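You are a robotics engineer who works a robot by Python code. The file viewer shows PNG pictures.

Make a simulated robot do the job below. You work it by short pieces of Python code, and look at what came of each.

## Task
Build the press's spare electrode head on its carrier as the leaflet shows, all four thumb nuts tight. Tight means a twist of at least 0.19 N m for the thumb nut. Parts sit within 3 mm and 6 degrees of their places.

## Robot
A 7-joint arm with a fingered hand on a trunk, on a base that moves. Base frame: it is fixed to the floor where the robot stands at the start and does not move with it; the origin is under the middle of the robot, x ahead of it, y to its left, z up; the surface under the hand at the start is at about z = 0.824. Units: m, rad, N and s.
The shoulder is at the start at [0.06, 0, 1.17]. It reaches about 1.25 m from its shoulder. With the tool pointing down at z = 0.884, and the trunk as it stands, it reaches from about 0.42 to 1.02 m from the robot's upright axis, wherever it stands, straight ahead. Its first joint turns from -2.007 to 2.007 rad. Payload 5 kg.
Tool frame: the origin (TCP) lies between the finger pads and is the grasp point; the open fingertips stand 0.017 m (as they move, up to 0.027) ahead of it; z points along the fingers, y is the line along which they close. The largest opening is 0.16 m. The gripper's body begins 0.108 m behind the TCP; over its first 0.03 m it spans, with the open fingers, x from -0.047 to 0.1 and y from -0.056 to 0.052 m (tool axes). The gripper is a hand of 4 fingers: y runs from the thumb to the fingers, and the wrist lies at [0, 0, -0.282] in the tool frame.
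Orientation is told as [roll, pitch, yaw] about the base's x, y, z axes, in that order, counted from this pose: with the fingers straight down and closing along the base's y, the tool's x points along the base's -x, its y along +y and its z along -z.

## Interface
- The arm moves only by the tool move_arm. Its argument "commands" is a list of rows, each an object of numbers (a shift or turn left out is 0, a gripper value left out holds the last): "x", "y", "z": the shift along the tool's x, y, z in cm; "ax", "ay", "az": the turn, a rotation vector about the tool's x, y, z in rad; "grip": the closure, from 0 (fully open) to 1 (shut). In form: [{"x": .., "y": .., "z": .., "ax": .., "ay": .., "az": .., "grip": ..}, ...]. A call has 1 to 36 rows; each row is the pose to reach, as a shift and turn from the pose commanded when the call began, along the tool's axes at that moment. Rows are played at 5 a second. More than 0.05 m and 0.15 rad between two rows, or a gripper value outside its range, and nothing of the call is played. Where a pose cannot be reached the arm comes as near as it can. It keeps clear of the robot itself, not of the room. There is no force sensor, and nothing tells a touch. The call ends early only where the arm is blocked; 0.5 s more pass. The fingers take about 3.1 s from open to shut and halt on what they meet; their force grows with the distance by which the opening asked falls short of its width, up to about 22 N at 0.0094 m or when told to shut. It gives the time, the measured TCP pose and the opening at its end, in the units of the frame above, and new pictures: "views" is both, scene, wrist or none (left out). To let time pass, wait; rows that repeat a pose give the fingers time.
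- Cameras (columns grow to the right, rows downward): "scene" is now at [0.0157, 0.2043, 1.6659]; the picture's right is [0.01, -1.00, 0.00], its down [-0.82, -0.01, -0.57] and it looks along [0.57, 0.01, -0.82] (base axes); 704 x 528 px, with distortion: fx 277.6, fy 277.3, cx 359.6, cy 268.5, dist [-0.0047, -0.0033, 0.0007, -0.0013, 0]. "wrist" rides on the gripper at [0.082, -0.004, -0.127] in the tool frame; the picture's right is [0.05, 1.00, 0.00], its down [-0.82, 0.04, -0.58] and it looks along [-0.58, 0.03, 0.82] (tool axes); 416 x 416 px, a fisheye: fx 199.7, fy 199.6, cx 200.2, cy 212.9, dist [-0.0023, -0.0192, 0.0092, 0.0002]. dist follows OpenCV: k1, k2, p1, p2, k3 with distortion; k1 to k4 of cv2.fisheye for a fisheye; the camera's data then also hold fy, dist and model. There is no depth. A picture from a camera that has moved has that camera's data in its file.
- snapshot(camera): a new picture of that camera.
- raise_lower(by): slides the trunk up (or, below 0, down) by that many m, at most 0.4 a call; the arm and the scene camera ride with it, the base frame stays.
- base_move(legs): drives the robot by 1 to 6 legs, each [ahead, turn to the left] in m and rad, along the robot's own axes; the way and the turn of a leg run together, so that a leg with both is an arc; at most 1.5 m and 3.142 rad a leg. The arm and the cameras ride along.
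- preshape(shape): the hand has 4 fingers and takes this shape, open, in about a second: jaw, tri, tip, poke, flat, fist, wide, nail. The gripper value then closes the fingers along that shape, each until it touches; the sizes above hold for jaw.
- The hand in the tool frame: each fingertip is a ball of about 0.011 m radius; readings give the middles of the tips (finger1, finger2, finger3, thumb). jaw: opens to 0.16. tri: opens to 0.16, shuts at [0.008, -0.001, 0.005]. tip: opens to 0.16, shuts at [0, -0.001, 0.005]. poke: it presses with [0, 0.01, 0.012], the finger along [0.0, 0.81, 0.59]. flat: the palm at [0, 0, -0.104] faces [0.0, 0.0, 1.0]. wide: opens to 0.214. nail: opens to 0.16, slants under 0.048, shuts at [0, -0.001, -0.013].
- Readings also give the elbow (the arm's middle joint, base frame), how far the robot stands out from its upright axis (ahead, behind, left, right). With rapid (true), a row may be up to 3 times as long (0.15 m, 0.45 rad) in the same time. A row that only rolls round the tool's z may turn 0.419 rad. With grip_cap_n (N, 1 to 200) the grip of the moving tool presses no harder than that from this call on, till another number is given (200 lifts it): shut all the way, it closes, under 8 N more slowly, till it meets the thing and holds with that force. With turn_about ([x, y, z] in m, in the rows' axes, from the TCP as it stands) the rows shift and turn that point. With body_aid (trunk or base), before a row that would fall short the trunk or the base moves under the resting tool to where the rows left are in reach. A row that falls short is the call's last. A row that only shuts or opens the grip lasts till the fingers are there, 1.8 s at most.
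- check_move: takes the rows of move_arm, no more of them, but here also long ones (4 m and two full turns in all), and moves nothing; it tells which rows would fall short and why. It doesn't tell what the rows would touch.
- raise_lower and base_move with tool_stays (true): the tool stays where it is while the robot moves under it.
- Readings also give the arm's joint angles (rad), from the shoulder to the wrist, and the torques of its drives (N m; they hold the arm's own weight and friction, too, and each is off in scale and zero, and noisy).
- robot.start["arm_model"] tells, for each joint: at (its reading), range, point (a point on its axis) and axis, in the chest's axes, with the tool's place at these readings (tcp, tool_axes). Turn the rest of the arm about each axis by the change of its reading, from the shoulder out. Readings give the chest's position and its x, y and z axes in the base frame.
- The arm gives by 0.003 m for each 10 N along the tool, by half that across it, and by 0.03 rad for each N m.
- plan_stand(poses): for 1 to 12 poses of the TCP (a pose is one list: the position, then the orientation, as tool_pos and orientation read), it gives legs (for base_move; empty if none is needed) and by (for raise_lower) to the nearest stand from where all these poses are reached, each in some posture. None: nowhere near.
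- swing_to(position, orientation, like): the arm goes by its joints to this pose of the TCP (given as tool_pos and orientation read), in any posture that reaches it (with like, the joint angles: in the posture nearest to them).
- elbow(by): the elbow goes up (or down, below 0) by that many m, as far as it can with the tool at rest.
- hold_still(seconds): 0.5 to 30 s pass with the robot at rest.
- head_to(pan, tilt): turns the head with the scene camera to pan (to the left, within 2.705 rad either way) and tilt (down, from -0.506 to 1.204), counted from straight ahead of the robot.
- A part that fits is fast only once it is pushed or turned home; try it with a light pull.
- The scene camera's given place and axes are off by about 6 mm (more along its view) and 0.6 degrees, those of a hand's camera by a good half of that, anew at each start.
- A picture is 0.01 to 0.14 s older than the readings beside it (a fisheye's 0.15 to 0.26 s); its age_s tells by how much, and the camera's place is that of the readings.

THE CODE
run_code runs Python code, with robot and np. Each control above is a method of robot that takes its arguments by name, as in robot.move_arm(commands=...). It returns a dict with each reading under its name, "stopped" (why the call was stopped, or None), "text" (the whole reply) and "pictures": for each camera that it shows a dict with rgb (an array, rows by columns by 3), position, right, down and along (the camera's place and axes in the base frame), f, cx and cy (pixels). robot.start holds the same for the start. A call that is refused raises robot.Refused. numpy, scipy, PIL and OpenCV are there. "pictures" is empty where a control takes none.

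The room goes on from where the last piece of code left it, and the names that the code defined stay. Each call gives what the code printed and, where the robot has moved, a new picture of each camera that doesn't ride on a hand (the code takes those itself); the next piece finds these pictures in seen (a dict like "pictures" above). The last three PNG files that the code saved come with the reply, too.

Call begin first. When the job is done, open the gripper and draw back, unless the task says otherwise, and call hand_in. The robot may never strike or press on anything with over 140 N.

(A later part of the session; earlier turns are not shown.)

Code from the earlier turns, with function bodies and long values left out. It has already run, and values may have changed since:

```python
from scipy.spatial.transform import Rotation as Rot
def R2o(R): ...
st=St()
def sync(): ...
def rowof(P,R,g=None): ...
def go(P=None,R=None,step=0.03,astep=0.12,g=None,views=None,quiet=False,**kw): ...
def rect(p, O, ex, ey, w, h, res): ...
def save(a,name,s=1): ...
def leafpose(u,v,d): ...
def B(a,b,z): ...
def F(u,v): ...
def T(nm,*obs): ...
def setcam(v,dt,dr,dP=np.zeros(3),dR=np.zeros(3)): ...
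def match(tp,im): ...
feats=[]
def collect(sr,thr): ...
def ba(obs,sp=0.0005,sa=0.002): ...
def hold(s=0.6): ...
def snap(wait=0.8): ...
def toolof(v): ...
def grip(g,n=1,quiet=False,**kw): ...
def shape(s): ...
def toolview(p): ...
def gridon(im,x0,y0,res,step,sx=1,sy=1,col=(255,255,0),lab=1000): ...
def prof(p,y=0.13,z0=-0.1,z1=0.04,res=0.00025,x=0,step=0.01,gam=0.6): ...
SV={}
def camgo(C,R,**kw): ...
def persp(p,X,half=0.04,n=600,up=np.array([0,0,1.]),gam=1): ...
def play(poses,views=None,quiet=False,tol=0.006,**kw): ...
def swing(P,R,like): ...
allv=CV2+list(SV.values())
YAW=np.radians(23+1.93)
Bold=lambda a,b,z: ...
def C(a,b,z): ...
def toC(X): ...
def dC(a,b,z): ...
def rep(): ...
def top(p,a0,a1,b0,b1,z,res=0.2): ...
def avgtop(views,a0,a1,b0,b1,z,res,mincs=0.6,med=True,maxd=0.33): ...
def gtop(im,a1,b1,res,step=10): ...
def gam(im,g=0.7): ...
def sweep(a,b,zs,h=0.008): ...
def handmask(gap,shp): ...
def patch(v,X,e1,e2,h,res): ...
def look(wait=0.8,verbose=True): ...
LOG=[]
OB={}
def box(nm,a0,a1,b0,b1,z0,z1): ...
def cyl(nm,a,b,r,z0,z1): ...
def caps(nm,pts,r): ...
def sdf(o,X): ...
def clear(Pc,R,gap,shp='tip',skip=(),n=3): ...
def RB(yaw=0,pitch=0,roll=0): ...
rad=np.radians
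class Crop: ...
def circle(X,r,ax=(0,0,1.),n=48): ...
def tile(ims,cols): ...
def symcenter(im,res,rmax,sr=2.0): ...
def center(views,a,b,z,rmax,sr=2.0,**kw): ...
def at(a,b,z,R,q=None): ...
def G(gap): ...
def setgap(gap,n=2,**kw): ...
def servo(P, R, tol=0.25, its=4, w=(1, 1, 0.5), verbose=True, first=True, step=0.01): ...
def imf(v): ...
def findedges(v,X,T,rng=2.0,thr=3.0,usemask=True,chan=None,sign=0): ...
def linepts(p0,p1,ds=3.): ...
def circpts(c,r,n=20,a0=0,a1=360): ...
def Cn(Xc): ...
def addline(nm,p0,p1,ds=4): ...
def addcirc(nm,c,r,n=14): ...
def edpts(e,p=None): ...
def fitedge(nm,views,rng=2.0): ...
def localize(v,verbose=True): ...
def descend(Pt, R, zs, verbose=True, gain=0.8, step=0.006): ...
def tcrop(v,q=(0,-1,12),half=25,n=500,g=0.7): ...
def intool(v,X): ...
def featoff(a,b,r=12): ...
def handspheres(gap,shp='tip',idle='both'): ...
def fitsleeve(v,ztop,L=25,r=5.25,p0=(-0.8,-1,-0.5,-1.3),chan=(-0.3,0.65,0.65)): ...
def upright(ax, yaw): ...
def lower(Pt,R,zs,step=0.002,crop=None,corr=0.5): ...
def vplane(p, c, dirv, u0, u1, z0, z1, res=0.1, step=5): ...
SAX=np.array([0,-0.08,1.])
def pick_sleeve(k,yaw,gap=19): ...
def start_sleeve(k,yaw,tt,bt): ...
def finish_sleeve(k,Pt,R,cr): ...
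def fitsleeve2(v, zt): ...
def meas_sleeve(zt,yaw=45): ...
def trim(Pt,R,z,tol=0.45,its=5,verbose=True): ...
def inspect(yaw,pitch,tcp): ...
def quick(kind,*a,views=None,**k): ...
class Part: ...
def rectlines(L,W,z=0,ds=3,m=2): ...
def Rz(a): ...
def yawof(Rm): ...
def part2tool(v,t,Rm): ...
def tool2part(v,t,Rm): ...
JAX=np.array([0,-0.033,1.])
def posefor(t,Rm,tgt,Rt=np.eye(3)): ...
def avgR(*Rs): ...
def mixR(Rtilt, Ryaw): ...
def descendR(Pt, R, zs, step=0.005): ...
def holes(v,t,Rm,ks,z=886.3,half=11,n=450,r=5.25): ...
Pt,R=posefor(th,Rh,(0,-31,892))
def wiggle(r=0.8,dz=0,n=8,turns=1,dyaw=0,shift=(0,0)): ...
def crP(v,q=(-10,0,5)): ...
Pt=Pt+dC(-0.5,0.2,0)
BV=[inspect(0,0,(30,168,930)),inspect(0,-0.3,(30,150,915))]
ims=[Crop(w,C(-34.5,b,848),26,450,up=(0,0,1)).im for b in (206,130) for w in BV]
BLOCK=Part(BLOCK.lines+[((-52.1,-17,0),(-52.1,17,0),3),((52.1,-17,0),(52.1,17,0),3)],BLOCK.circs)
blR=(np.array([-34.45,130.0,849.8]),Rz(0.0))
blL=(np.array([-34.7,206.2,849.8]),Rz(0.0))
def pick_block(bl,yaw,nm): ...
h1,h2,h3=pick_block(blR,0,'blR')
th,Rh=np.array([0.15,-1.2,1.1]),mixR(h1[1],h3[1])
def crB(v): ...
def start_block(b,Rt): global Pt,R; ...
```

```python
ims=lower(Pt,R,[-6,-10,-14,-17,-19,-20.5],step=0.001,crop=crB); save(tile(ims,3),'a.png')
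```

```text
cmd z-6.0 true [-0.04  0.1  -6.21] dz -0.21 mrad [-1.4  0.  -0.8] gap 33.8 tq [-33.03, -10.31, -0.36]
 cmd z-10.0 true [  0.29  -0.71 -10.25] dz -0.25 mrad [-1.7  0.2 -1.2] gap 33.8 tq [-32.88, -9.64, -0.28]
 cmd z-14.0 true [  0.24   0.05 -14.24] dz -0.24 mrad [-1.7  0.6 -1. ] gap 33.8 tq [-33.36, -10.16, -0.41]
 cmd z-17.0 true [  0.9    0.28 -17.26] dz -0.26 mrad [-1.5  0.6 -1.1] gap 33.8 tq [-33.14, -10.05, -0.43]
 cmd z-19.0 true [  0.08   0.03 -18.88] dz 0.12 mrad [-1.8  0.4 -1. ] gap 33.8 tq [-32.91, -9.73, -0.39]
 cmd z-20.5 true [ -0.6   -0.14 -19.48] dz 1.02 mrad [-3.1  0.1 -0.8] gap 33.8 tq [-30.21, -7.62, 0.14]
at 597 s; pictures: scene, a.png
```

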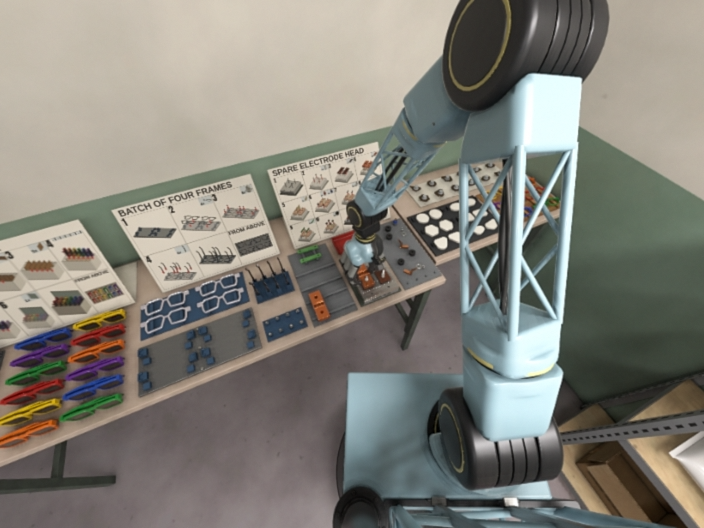

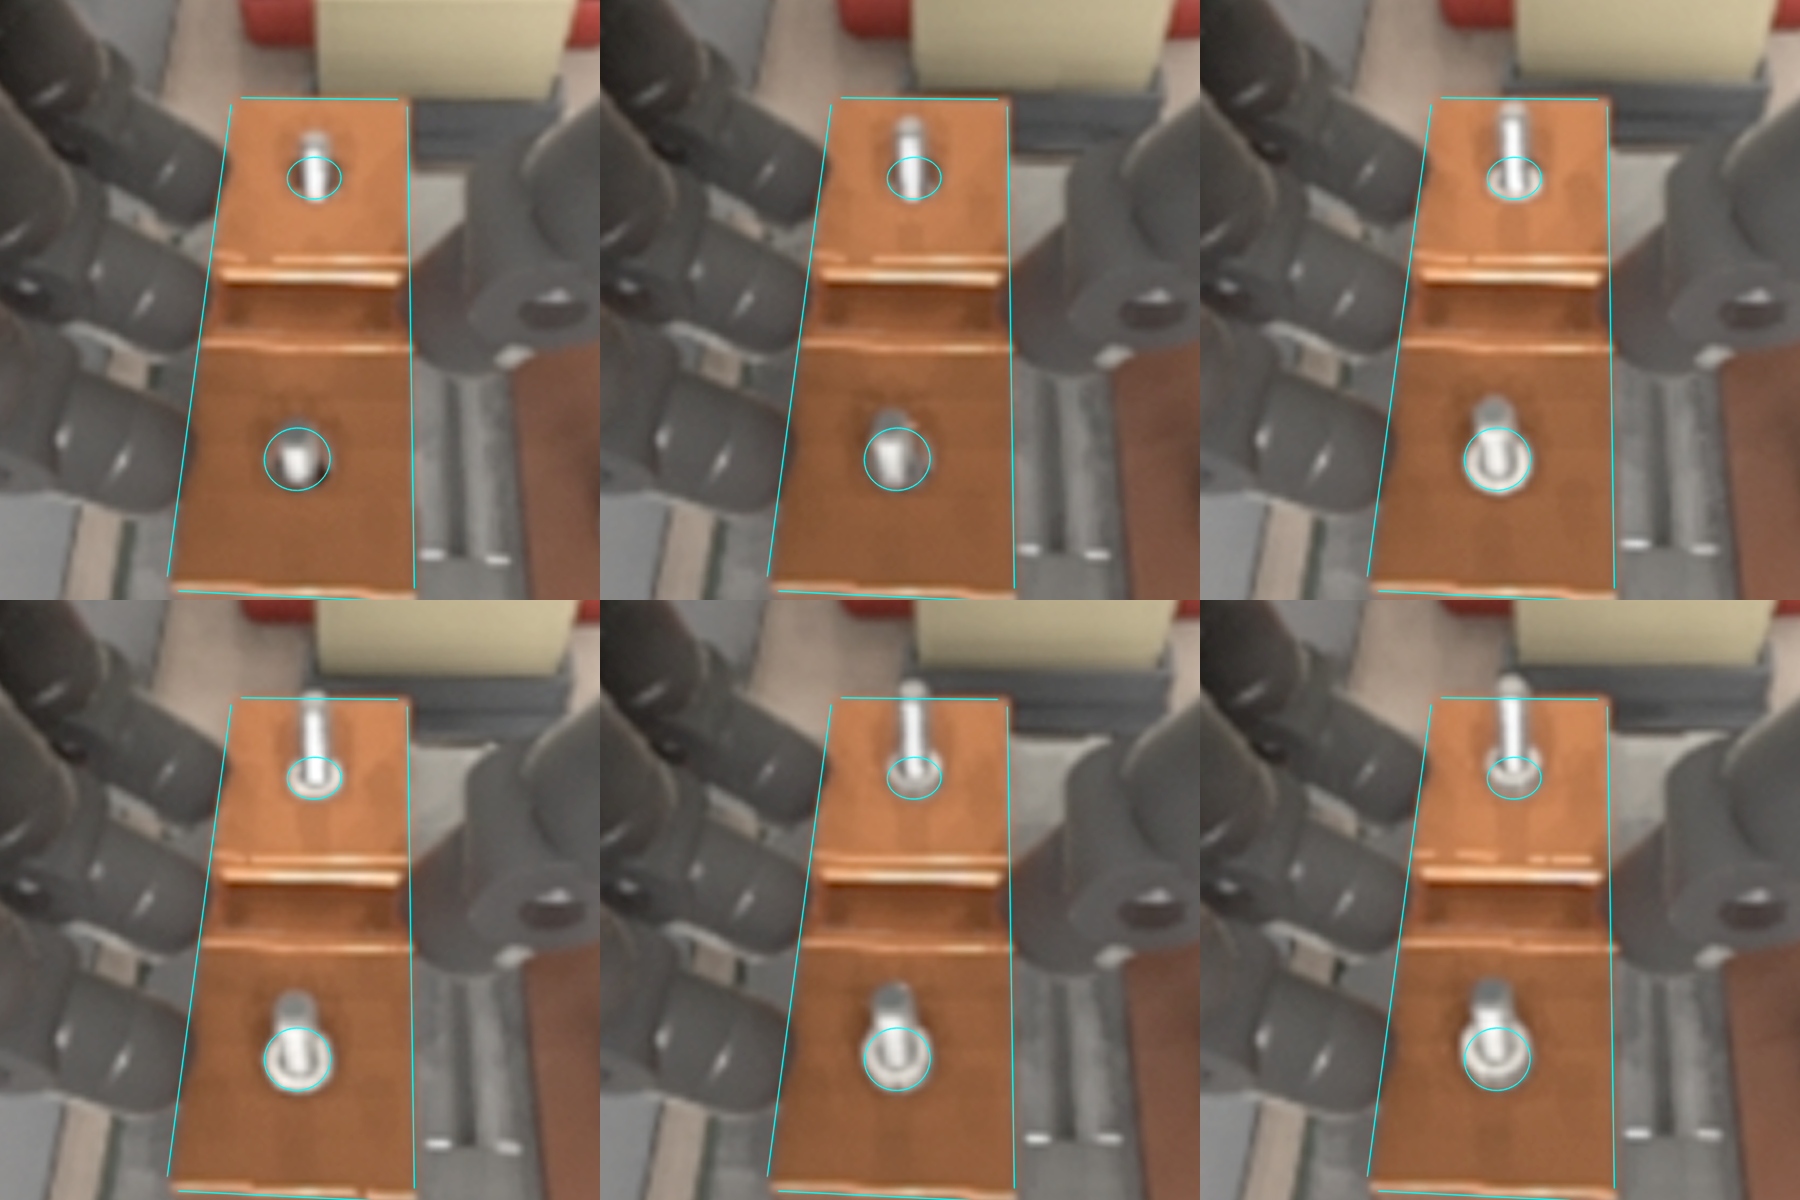

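```python
go(st.P+[0,0,0.0008],quiet=True); setgap(44,3); go(st.P+[0,0,0.07],step=0.01); v=look()
BLOCK.fit([v],(0,31,883.2),np.eye(3),sig=(1,1,3,10,30,20),frame='C'); box('blockL',-52,52,12,50,866,883.3)
go(C(-40,110,975),RB(rad(-90))); go(C(-50,160,975),RB(rad(-180)))
h1,h2,h3=pick_block(blL,-np.pi,'blL')
```

```text
gap 0.0439 [[0.0301, 0.0325, 0.0054], [0.0, 0.0323, 0.0066], [-0.0302, 0.0317, 0.0055], [0.0007, -0.0344, 0.0044]]
t 600.5 C [ -1.   32.3 953.9] yaw 0.001 err mm [-1.1 -0.5  0.2] mrad [-2. -0. -4.] gap 0.0439
loc n=10/298 TCP [ -0.01  32.16 953.07] sd [0.09 0.09 0.11] -cmd [-0.14 -0.64 -0.67] rot-cmd [-2.3 -0.2 -2.8]
fit t [  1.09  30.83 882.66] d [ 1.1 -0.2 -0.5 -6.1 15.7  3. ] sd [0.2 0.1 0.6 9.3 8.2 2. ] n 134 res 0.23
t 604.5 C [-39.3 110.3 974.9] yaw -1.571 err mm [ 0.7  0.3 -0.1] mrad [-0. -3. -0.] gap 0.0439
t 607.8 C [-50.6 159.8 974.1] yaw -3.144 err mm [-0.6 -0.2 -0.9] mrad [ 0.  1. -3.] gap 0.0439
[(1.7, 'rail2', 'f30'), (1.7, 'rail3', 'f-30'), (5.0, 'blL', 'th'), (8.4, 'table', 'th'), (15.0, 'screws', 'th'), (40.9, 'rail1', 'f30')]
t 608.7 C [-36.4 206.7 962. ] yaw -3.146 err mm [-1.7  1.3  0.9] mrad [-3.  1. -5.] gap 0.0493
[-1.07, 0.433, -0.37, 2.175, 0.215, 0.583, 1.689]
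t 609.9 C [-37.3 204.7 880.4] yaw -3.144 err mm [-2.6 -0.7 -0.7] mrad [-1.  1. -3.] gap 0.0493
loc n=2/176 TCP [-36.07 202.98 881.25] sd [0.13 0.08 0.19] -cmd [-1.37 -2.39  0.12] rot-cmd [-2.8  2.8 -1.7]
 z+12.0 true-aim [1.69 0.65 0.33] mrad [-1.5  1.1 -2.2] gap 49.3
 z+4.0 true-aim [ 0.23 -0.71  0.14] mrad [-0.6 -0.2 -3.3] gap 49.3
 z+0.0 true-aim [-0.25  0.15 -1.21] mrad [-2.9  1.  -3.2] gap 49.3
t 617.1 C [-34.7 206.8 850.3] yaw -3.147 err mm [ 0.6 -1.  -0.7] mrad [-2. -2. -6.] gap 0.0332
loc n=0/135 TCP [-34.92 205.57 849.85] sd [0.28 0.12 0.18] -cmd [ 0.33 -2.24 -1.11] rot-cmd [-4.4  0.1 -4.3]
[[ 0.0304  0.0276  0.0059]
 [ 0.0002  0.0262  0.0057]
 [-0.0301  0.0279  0.0056]
 [-0.0006 -0.029   0.0043]]
[ 0.2142 -0.6308  0.0311]
fit t [-0.24 -0.75  0.16] d [-0.5 -0.1  0.1  1.5 -1.9  1.5] sd [0.1 0.1 0.2 8.3 3.6 1.7] n 109 res 0.23
t 619.2 C [-35.3 205.4 863.1] yaw -3.145 err mm [-0.1 -2.4  0.1] mrad [ 1.  1. -4.] gap 0.0332
loc n=0/163 TCP [-33.43 206.15 863.1 ] sd [0.2  0.12 0.19] -cmd [ 1.82 -1.67  0.13] rot-cmd [-1.   1.8 -3.1]
[1.17, -33.47, -2.51, -9.37, 0.16, -0.3, -0.58]
fit t [-0.48 -0.71  0.88] d [-0.2  0.   0.7 -5.1 -4.7 -0.7] sd [ 0.2  0.1  0.4 11.9  5.   1.6] n 109 res 0.19
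at 621 s; pictures: scene, a.png
```

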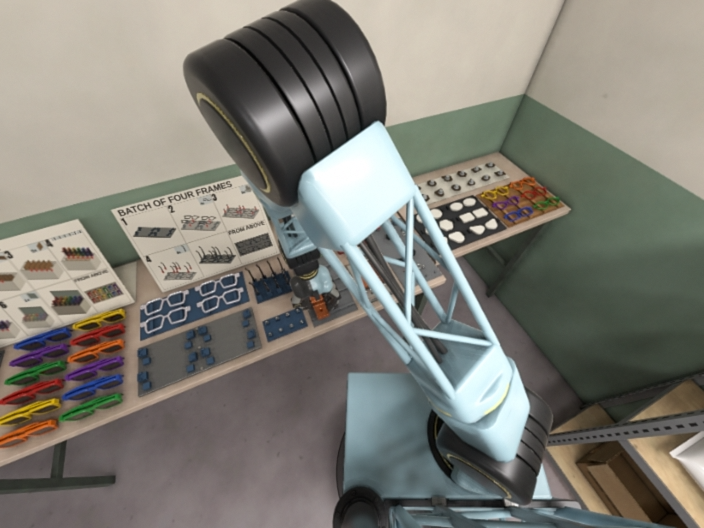

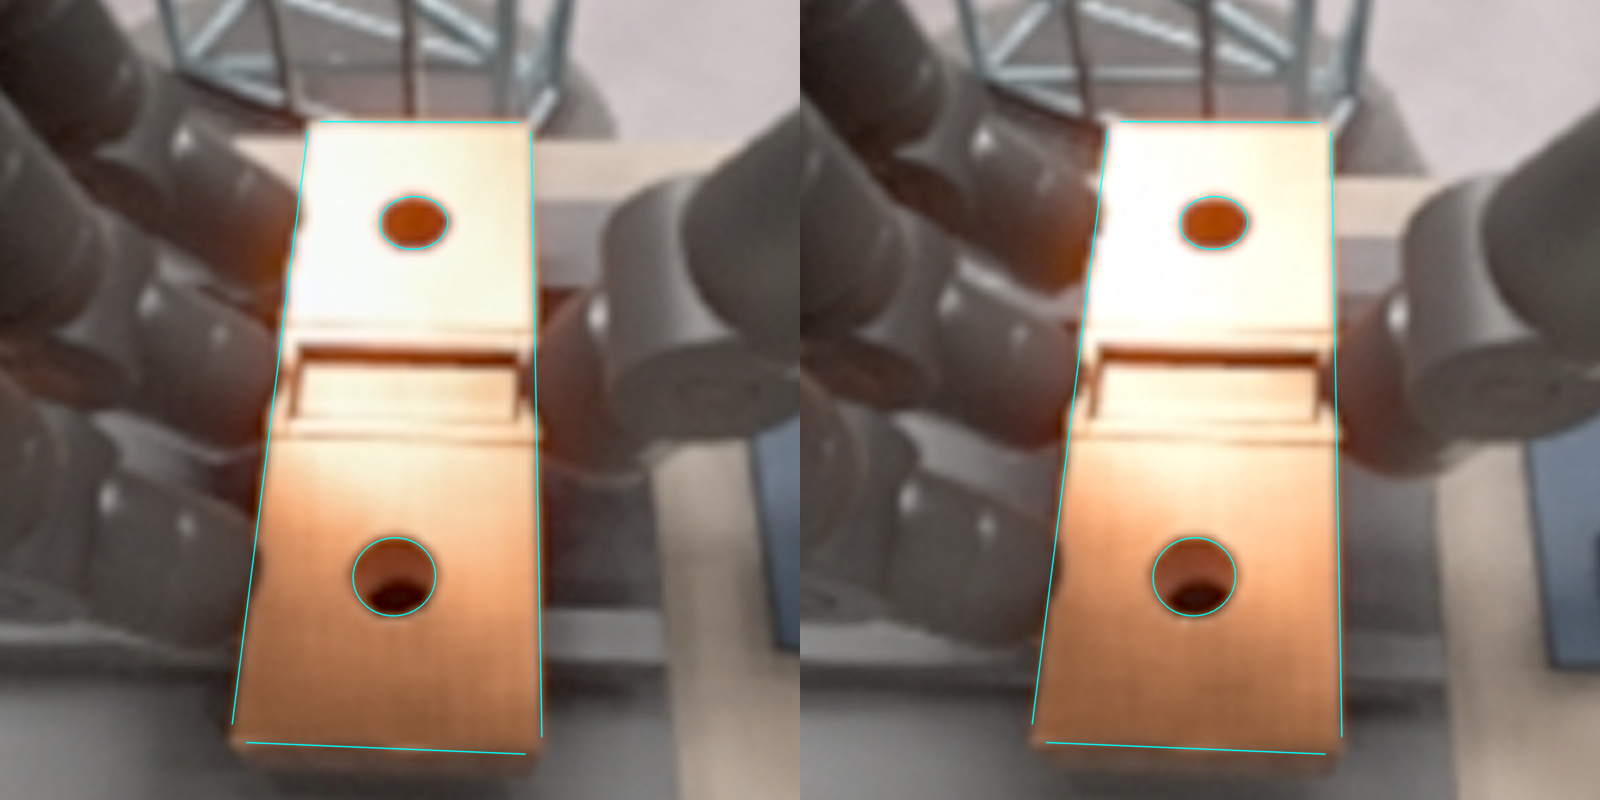

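```python
th,Rh=np.array([-0.25,-0.72,0.5]),mixR(h1[1],h3[1])
go(np.r_[st.P[:2],0.955],step=0.015); go(C(-20,100,955))
start_block(-30.9,np.eye(3))
```

```text
t 623.1 C [-35.8 207.  954.8] yaw -3.145 err mm [-0.5 -0.8 -0.2] mrad [ 1.  1. -4.] gap 0.0332
t 624.4 C [-19.4  99.7 953.9] yaw -3.145 err mm [ 0.6 -0.3 -1.1] mrad [ 3.  1. -4.] gap 0.0332
[ 0.0374 -0.0001 -3.1449]
[(-4.3, 'blockL', 'th'), (4.7, 'plateL', 'th'), (6.1, 'carrier', 'th'), (6.3, 'plateR', 'th')]
t 624.6 C [-19.3  99.5 953.8] yaw -3.145 err mm [ 0.7 -0.5 -1.2] mrad [ 1.  1. -4.] gap 0.0332
t 626.5 C [  0.7 -31.3 948.7] yaw -3.145 err mm [0.3 0.3 0.9] mrad [ 7.  1. -0.] gap 0.0332
loc n=4/227 TCP [  1.65 -33.24 947.78] sd [0.14 0.13 0.12] -cmd [ 1.3  -1.64 -0.05] rot-cmd [ 2.8  0.5 -0.6]
fit t [ 0.08 -0.76  0.06] d [  0.3  -0.   -0.4 -11.4   7.2   4.4] sd [ 0.2  0.1  0.3 11.6  4.6  1.6] n 105 res 0.21
 z+26.0 true-aim [ 0.2  -0.26 -0.11] mrad [ 2.6  1.  -0.9] gap 33.2
 z+14.0 true-aim [ 0.49 -1.13 -0.62] mrad [ 2.9  1.1 -1.2] gap 33.9
 z+2.0 true-aim [0.35 0.3  0.97] mrad [ 2.2  0.6 -0.1] gap 33.9
  trim by [-0.21 -0.18 -0.29] -> [ 0.24 -0.49  1.26]
  trim by [-0.14  0.3  -0.38] -> [-0.52 -0.05  0.4 ]
  trim by [ 0.31  0.03 -0.12] -> [-0.45 -0.07  0.4 ]
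  trim by [ 0.27  0.04 -0.12] -> [ 0.92 -0.33 -0.39]
  trim by [-0.55  0.2   0.12] -> [0.48 0.26 0.01]
 cmd z-1.0 true [-0.94 -1.29 -1.16] dz -0.16 mrad [ 2.7 -0.1 -0.1] gap 33.9 tq [-33.32, -10.72, -0.38]
 cmd z-3.0 true [ 0.62  0.77 -2.78] dz 0.22 mrad [ 2.9  1.6 -0.5] gap 33.9 tq [-33.07, -9.83, -0.36]
at 641 s; pictures: scene, a.png
```

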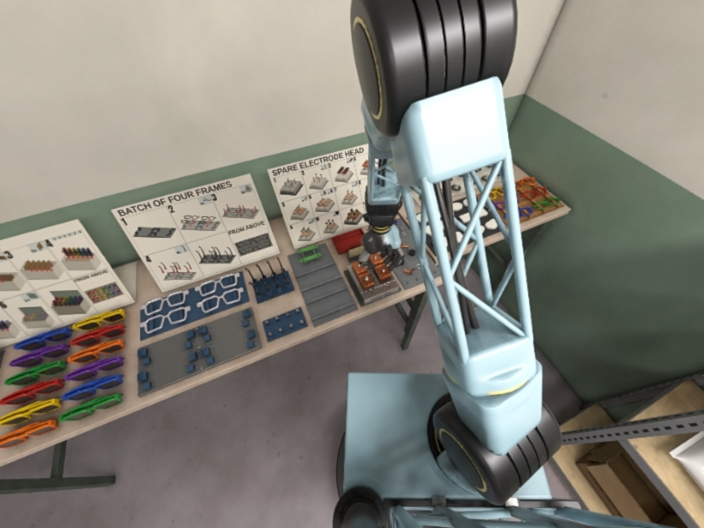

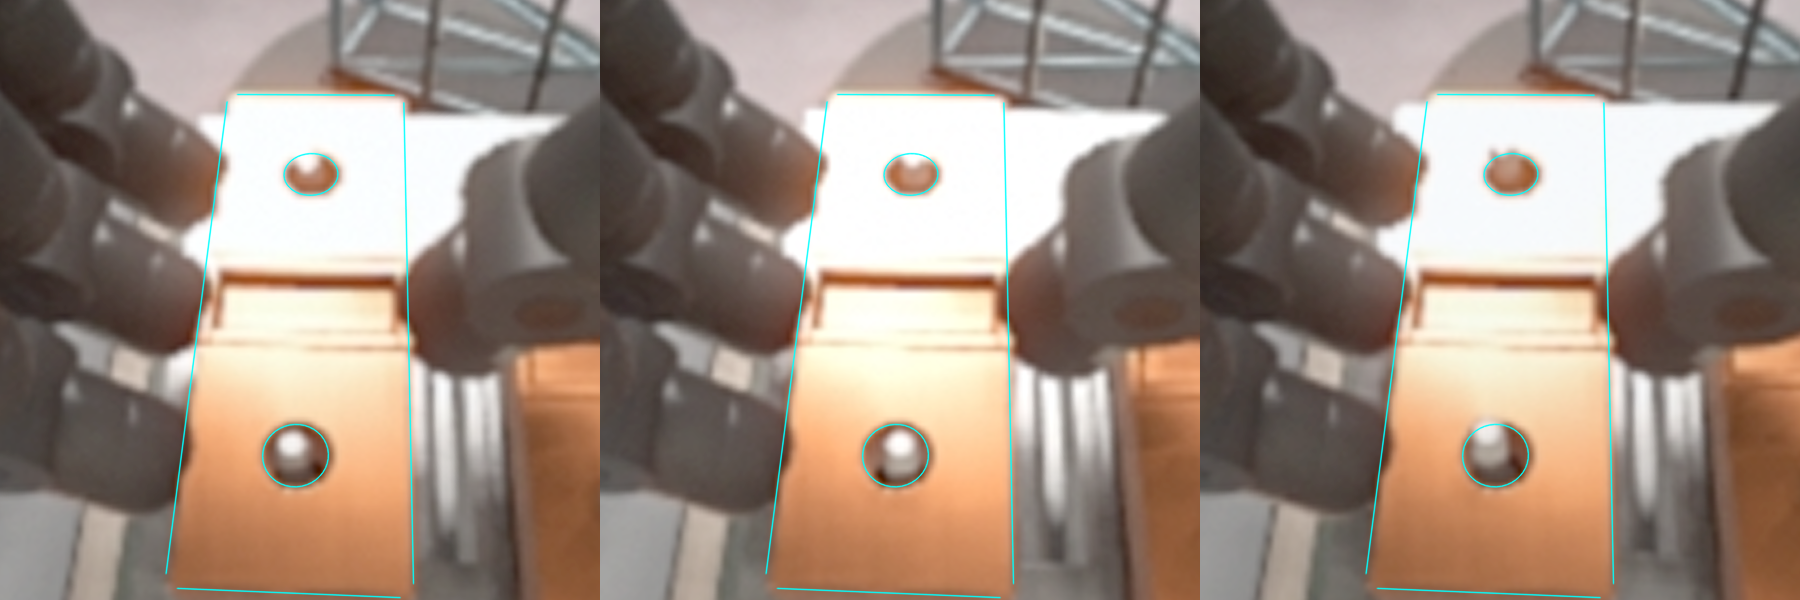

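```python
print(clear(toC(Pt)+[0,0,-16],R,34,'jaw',n=2),clear(toC(Pt)+[0,-1.3,-16],R,40.5,'jaw',n=2))
ims=lower(Pt,R,[-7,-12,-16],step=0.001,crop=crB)
play([(st.P+dC(0,-1.2,0),st.R,G(41))]*3); v=look(); ims.append(crB(v))
go(st.P+[0,0,0.02],step=0.005); go(st.P+[0,0,0.06],step=0.02); save(tile(ims,2),'a.png')
box('blockR',-52,52,-50,-12,866,883.3)
go(C(0,-20,985),RB(rad(-90))); v=look(); BK=[v]
go(C(20,0,985),RB(0)); BK.append(inspect(0,0,(50,0,960))); BK.append(inspect(0,-0.4,(50,10,950)))
bkL=BLOCK.fit(BK,(0,31,883.2),np.eye(3),sig=(1,1,3,10,30,20),frame='C'); bkR=BLOCK.fit(BK,(0,-31,883.2),np.eye(3),sig=(1,1,3,10,30,20),frame='C')
c=Crop(BK[-1],C(0,0,875),75,900,up=(0,0,1)); BLOCK.draw(c,*bkL,'C'); BLOCK.draw(c,*bkR,'C'); save(np.hstack([c.raw,c.im]),'b.png')
```

```text
[(0.3, 'blockL', 'th'), (6.4, 'plateR', 'th')] [(-1.3, 'blockL', 'th'), (7.3, 'plateR', 'th')]
 cmd z-7.0 true [ 0.1   0.41 -7.03] dz -0.03 mrad [ 2.5  0.  -1. ] gap 33.9 tq [-33.15, -10.76, -0.36]
 cmd z-12.0 true [  0.53   0.18 -12.24] dz -0.24 mrad [ 2.6  0.4 -1. ] gap 33.9 tq [-33.95, -10.38, -0.44]
 cmd z-16.0 true [ -1.02  -0.14 -16.01] dz -0.01 mrad [ 4.5 -1.6 -1. ] gap 33.9 tq [-32.73, -9.52, -0.12]
t 647.6 C [ -1.2 -32.1 887.2] yaw -3.145 err mm [ 0.  -1.   0.4] mrad [ 1.  2. -2.] gap 0.0379
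loc n=3/194 TCP [ -0.45 -33.33 886.91] sd [0.09 0.1  0.09] -cmd [ 0.82 -2.23  0.09] rot-cmd [ 0.6  3.1 -2.9]
t 650.1 C [ -1.1 -30.6 906.2] yaw -3.145 err mm [ 0.2  0.5 -0.6] mrad [ 1.  2. -2.] gap 0.04
t 651.2 C [ -2.6 -31.9 967. ] yaw -3.145 err mm [-1.3 -0.8  0.2] mrad [ 1.  2. -2.] gap 0.04
t 654.6 C [ -1.1 -18.9 984.3] yaw -1.573 err mm [-1.1  1.1 -0.7] mrad [-1.  0. -2.] gap 0.04
loc n=22/247 TCP [  1.04 -20.36 983.77] sd [0.12 0.11 0.13] -cmd [ 1.04 -0.36 -1.23] rot-cmd [ 0.7 -0.8 -4.3]
t 658.5 C [ 20.4  -0.7 984.9] yaw 0.002 err mm [ 0.4 -0.7 -0.1] mrad [-3. -1.  2.] gap 0.04
t 659.4 C [ 49.5   0.2 958.8] yaw -0.002 err mm [-0.5  0.2 -1.2] mrad [-3.  0. -2.] gap 0.04
loc n=17/314 TCP [ 48.73  -0.4  960.36] sd [0.1  0.08 0.08] -cmd [-1.27 -0.4   0.36] rot-cmd [-3.3 -1.1 -1.1]
t 661.5 C [ 50.6  11.2 950.6] yaw 0.002 err mm [0.6 1.2 0.6] mrad [-2. -1.  1.] gap 0.04
loc n=25/276 TCP [ 50.28  10.61 949.86] sd [0.07 0.06 0.07] -cmd [ 0.28  0.61 -0.14] rot-cmd [-2.3  1.5  2.2]
fit t [  0.17  31.58 885.04] d [ 0.2  0.6  1.8  9.8 35.6  2.7] sd [0.1 0.  0.2 7.7 3.8 1.3] n 377 res 0.31
fit t [  0.41 -31.6  884.98] d [ 0.4 -0.6  1.8 26.4 -5.5  4.1] sd [0.1 0.1 0.2 6.2 4.7 1.5] n 369 res 0.23
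at 662 s; pictures: scene, a.png, b.png
```

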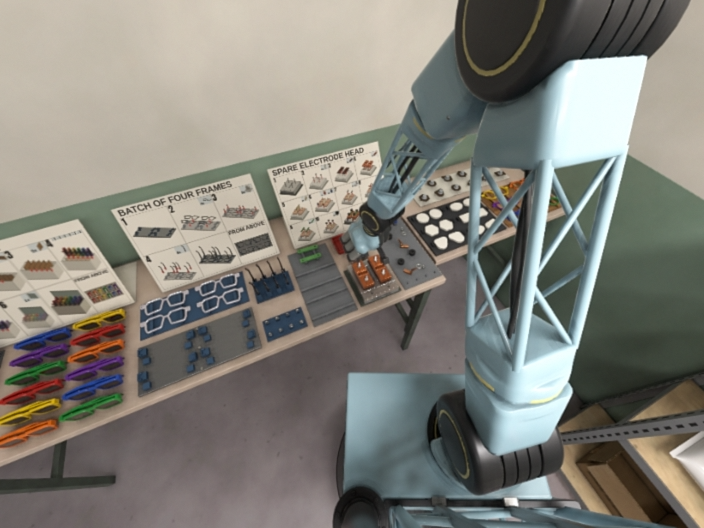

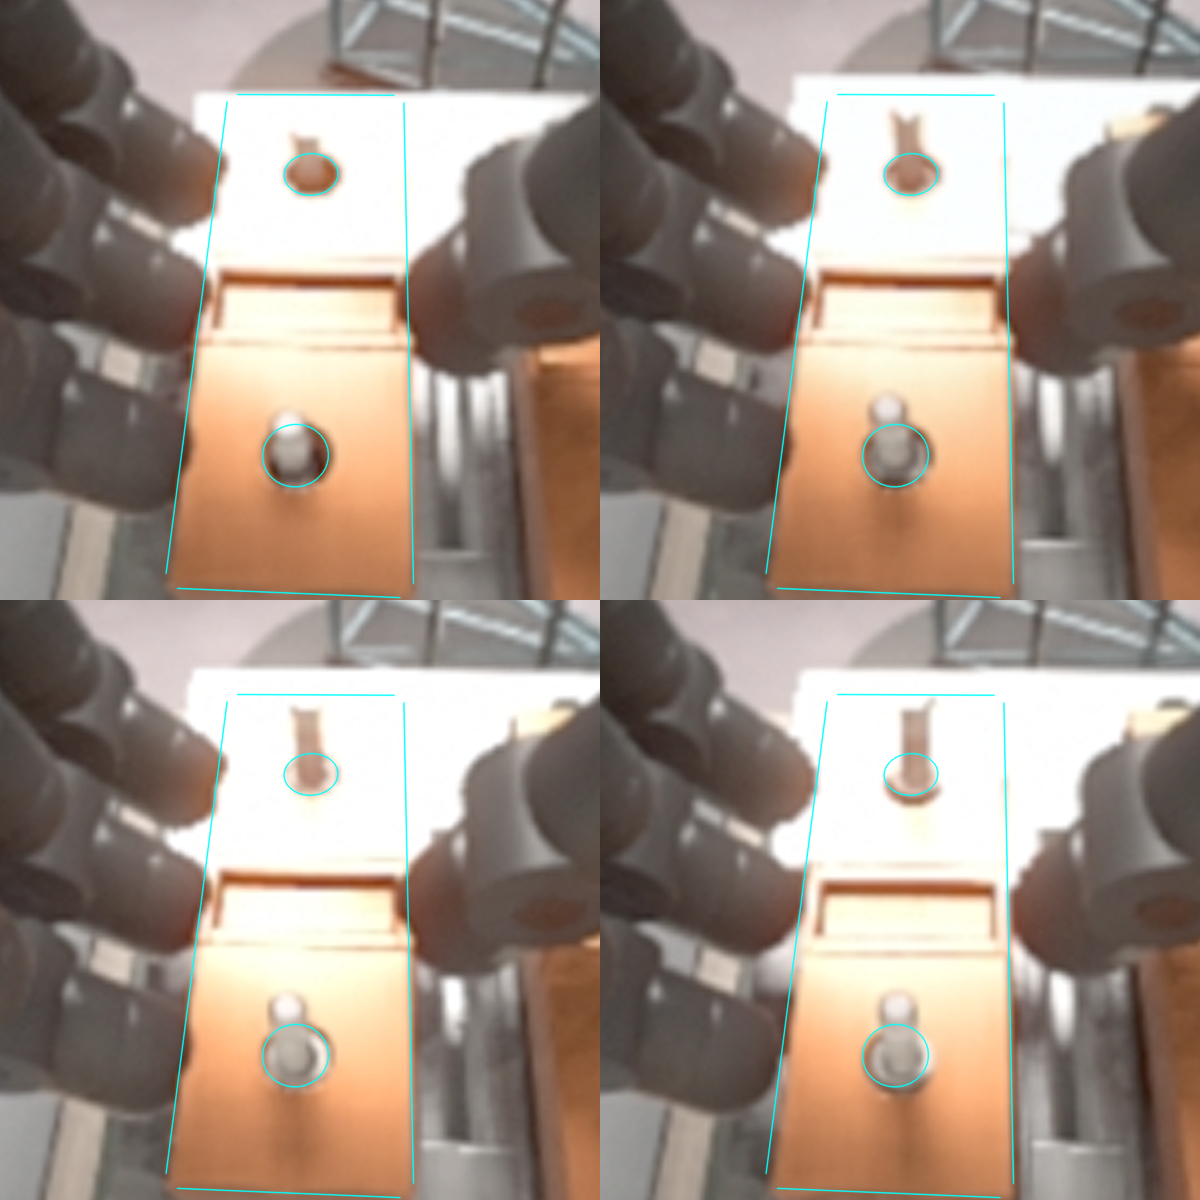

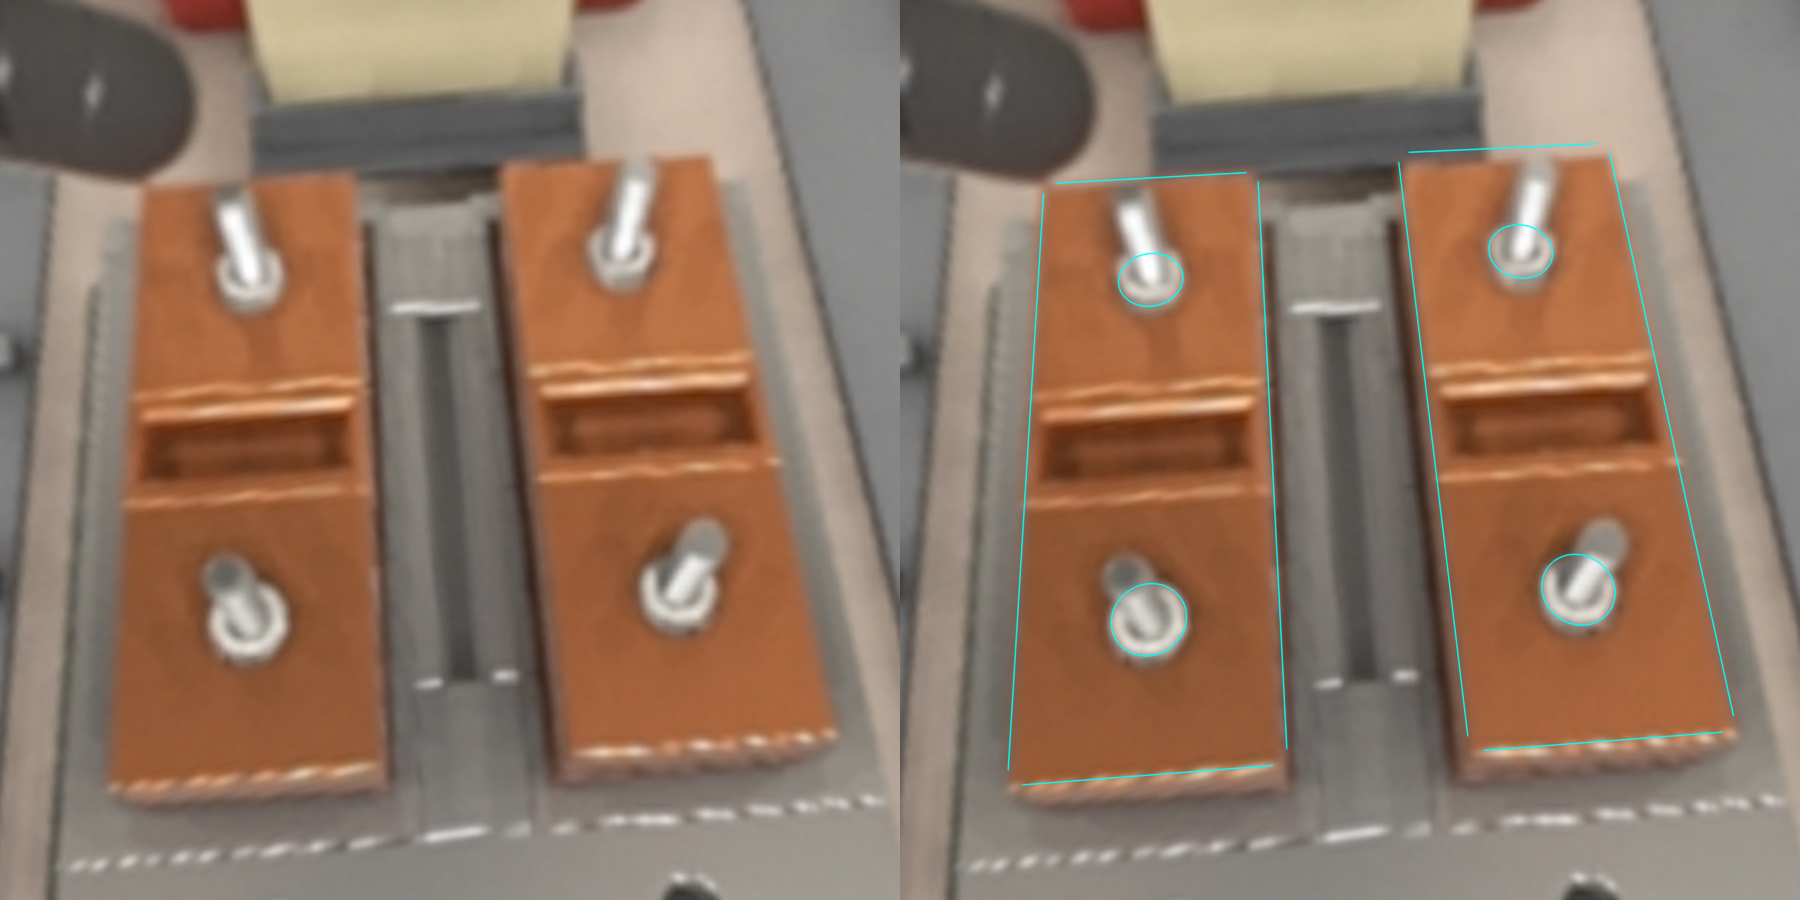

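```python
vs=[w for w in allv if np.linalg.norm(w['position']-C(112,0,870))<0.27]
save(np.hstack([gtop(gam(avgtop(vs,95,130,-45,45,z,0.15,med=False),1.0),130,45,0.15,5) for z in (872,875,878)]),'a.png')
ims=[vplane(SV['g'],(110,0),(0,-1),-45,45,820,885,0.1)]
ims.append(vplane(SV['e'],(110,0),(0,-1),-45,45,820,885,0.1))
save(np.hstack(ims),'b.png')
vs=[w for w in allv+LOG[:60] if np.linalg.norm(w['position']-C(0,0,861))<0.2 and abs(toC(w['position'])[1])<25]
print(len(vs))
save(np.hstack([gtop(gam(top(w,-45,45,-15,15,861.3,0.1),1),45,15,0.1,5) for w in vs[:5]]),'c.png')
for w in vs[:5]: print(toC(w['position']))
```

```text
5
[   0.4564   -6.4308 1018.4101]
[-133.5535  -24.0176  993.512 ]
[ 36.8504 -20.7043 973.2439]
[ -99.3224   14.9855 1025.1872]
[ -99.5627   14.8475 1018.2151]
at 662 s; pictures: a.png, b.png, c.png
```

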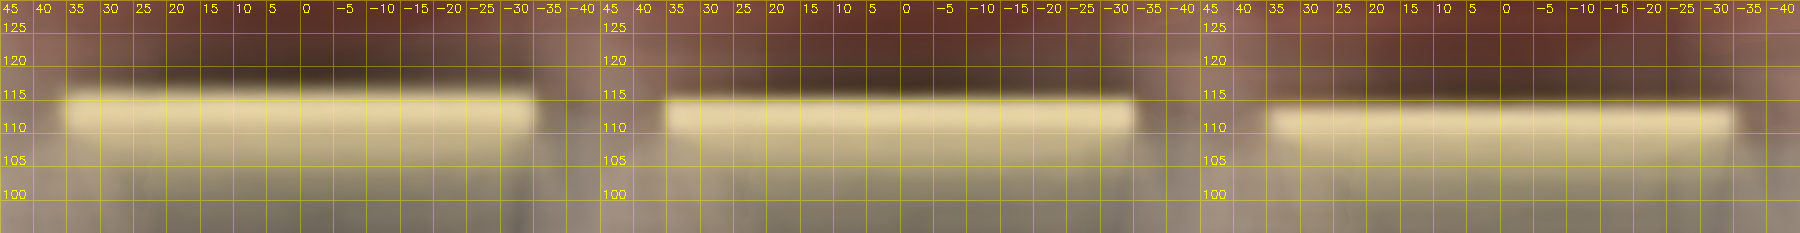

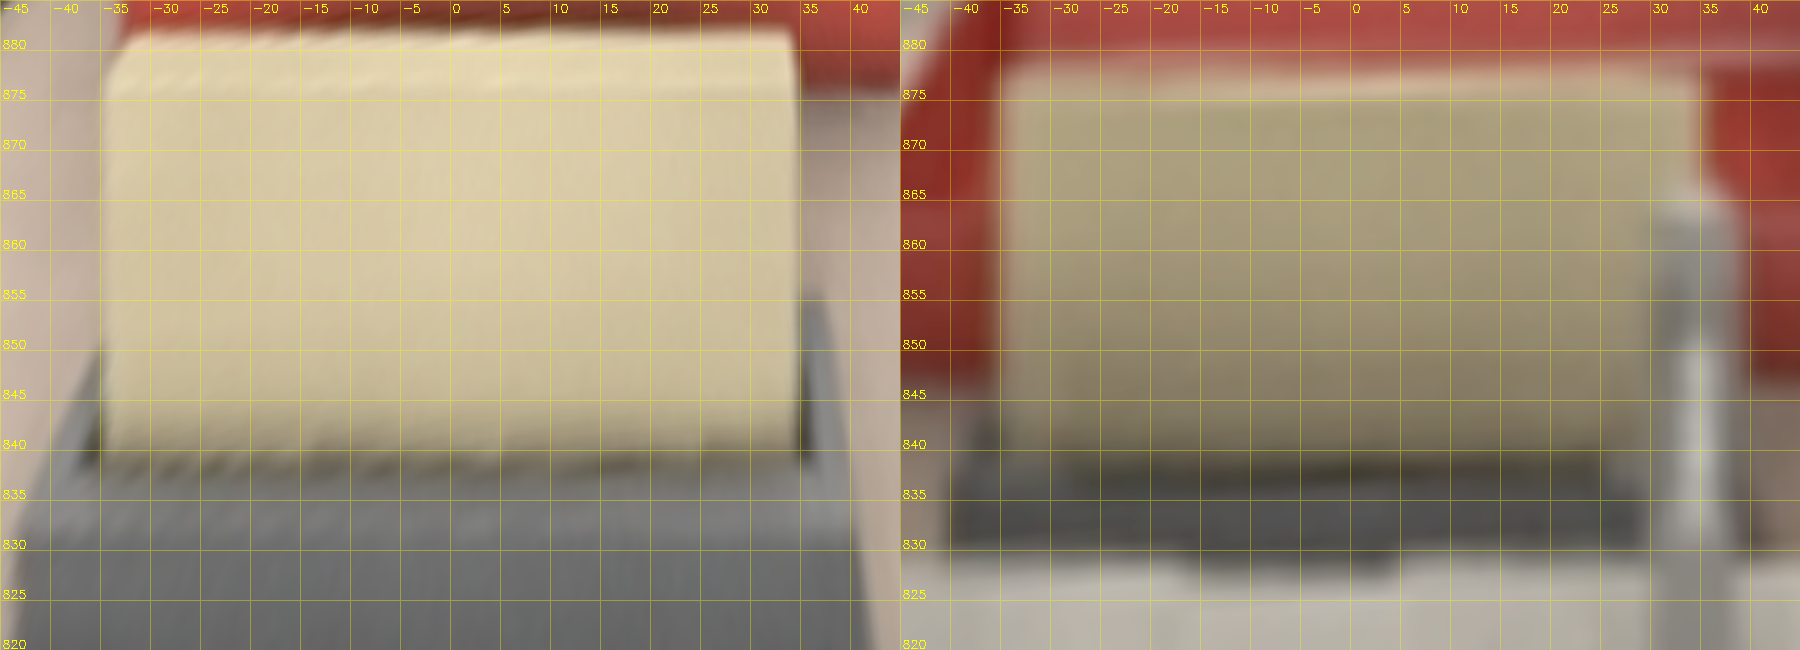

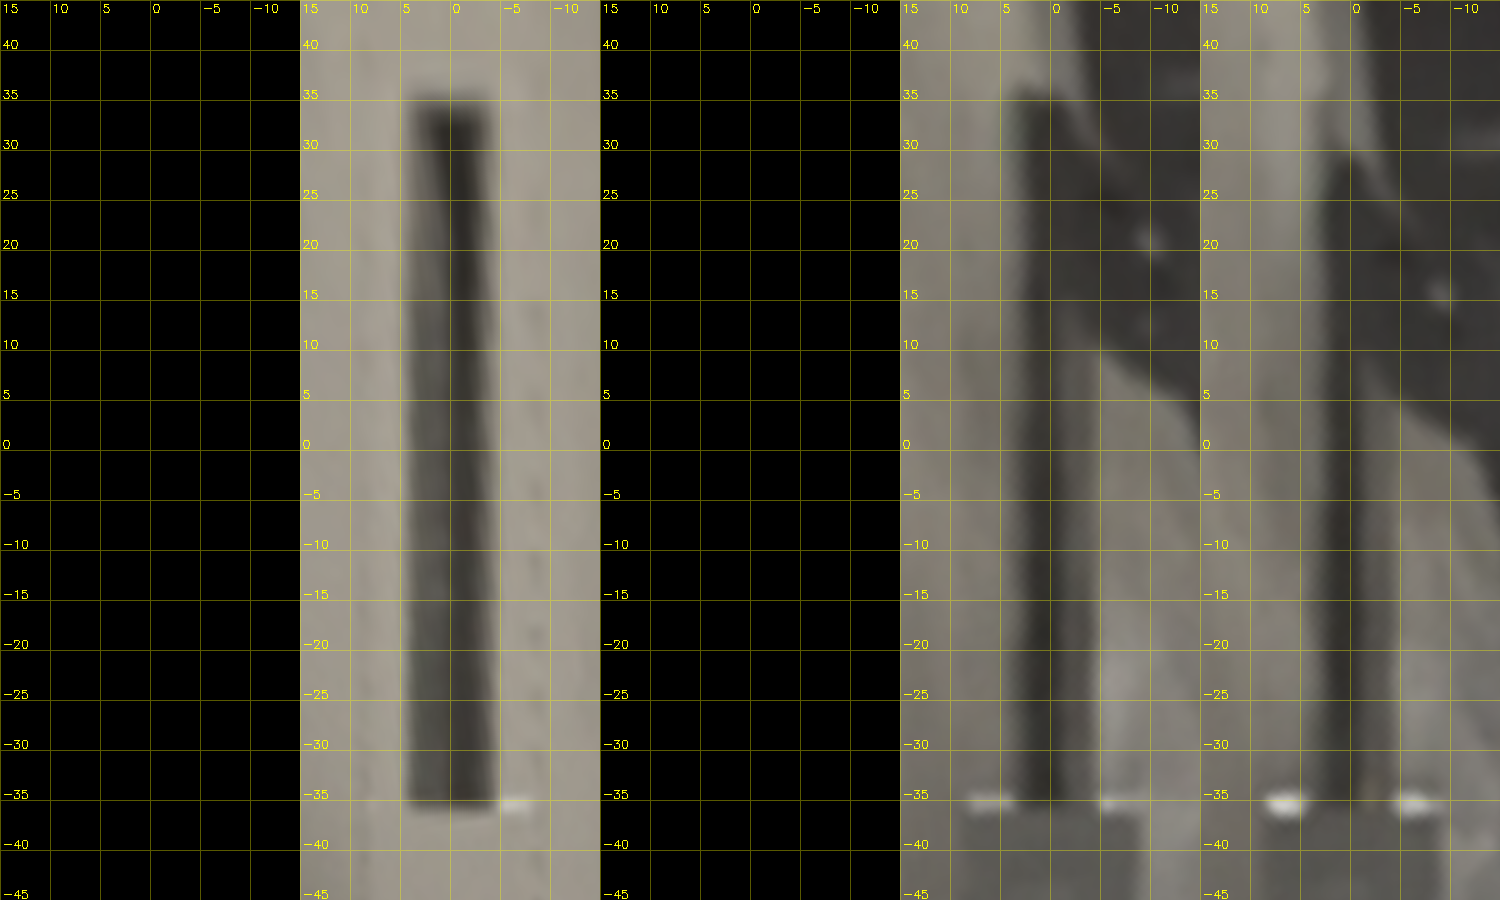

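```python
go(C(70,0,975),RB(0)); shape('tip'); setgap(16,3)
R=upright(SAX,rad(-90)); Pt=at(113,0,871,R,(-0.2,-1,5)); print(clear(toC(Pt),R,16,skip=['barrier'],n=4))
go(Pt+[0,0,0.09],R); go(Pt+[0,0,0.025],R,step=0.02); look(); v0=descend(Pt,R,[12,4,0]); v0=trim(Pt,R,0,its=2)
BAR=Part([((-33,2,0),(33,2,0),2.5),((-33,-2,0),(33,-2,0),2.5),((35,-1.2,0),(35,1.2,0),0.6),((-35,-1.2,0),(-35,1.2,0),0.6)],[])
bar=(np.array([113,0,875.5]),Rz(np.pi/2))
play([(st.P,st.R,1.0)]*3,grip_cap_n=12); v1=look(); print(v1['tips'])
t1,R1=part2tool(v1,*bar); print(t1,Rot.from_matrix(R1).as_rotvec())
go(st.P+[0,0,0.025],step=0.004); v2=look(1.5)
save(np.hstack([BAR.draw(tcrop(w,q=(10,0,15),half=50,n=600),*part2tool(w_,*bar)).im for w,w_ in((v0,v0),(v1,v1),(v2,v1))]),'a.png')
```

```text
t 663.5 C [ 69.8   0.6 974.7] yaw 0.002 err mm [-0.2  0.6 -0.3] mrad [ 0. -1.  2.] gap 0.04
('tip', 0.1601, [[0.03, 0.122, -0.0125], [0.0, 0.0893, 0.0071], [-0.0305, 0.1176, -0.0084], [0.0003, -0.0884, 0.007]])
gap 0.0177 [[0.03, 0.122, -0.0125], [-0.0006, 0.015, 0.0047], [-0.0295, 0.1162, -0.0085], [0.0002, -0.0208, 0.003]]
[(15.8, 'blockL', 'th'), (16.0, 'blockR', 'th'), (19.0, 'tray', 'f0'), (20.1, 'carrier', 'th')]
t 671.4 C [112.6   0.1 965. ] yaw -1.576 err mm [-0.9 -0.1 -1.1] mrad [-1.  3. -5.] gap 0.0162
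t 672.7 C [113.2  -0.6 899.4] yaw -1.571 err mm [-0.4 -0.8 -1.7] mrad [ 1.  4. -0.] gap 0.0162
loc n=12/237 TCP [114.78  -0.32 901.03] sd [0.09 0.06 0.07] -cmd [ 1.18 -0.52 -0.03] rot-cmd [-0.9  2.6 -1.6]
 z+12.0 true-aim [0.07 0.06 0.07] mrad [-1.1  2.3 -1.4] gap 16.2
 z+4.0 true-aim [-0.57  0.46 -0.05] mrad [-1.7  2.9 -0.8] gap 16.2
 z+0.0 true-aim [ 0.47 -0.67 -0.23] mrad [-1.7  2.3 -1.1] gap 16.2
  trim by [-0.28  0.4   0.07] -> [ 0.48 -0.69 -0.22]
  trim by [-0.29  0.42  0.07] -> [-0.32 -0.17  0.63]
t 681.7 C [110.9  -0.2 875.8] yaw -1.571 err mm [-1.5 -1.2 -0.4] mrad [ 1.  2. -0.] gap 0.001
loc n=8/209 TCP [113.6    0.17 876.32] sd [0.09 0.05 0.08] -cmd [ 1.24 -0.85  0.1 ] rot-cmd [-1.8  1.9 -1.1]
[[ 0.0299  0.0954  0.005 ]
 [-0.0003  0.0082  0.0054]
 [-0.0298  0.0955  0.0042]
 [ 0.0002 -0.014   0.0035]]
[-0.1673 -0.6599  0.7685] [-3.0637  0.0016  0.0028]
t 684.2 C [112.6   0.6 902.3] yaw -1.571 err mm [ 0.3 -0.4  1.1] mrad [ 1.  2. -0.] gap 0.001
loc n=12/233 TCP [113.86  -0.13 901.82] sd [0.09 0.06 0.07] -cmd [ 1.51 -1.15  0.61] rot-cmd [-1.   2.6 -1.6]
at 686 s; pictures: scene, a.png
```

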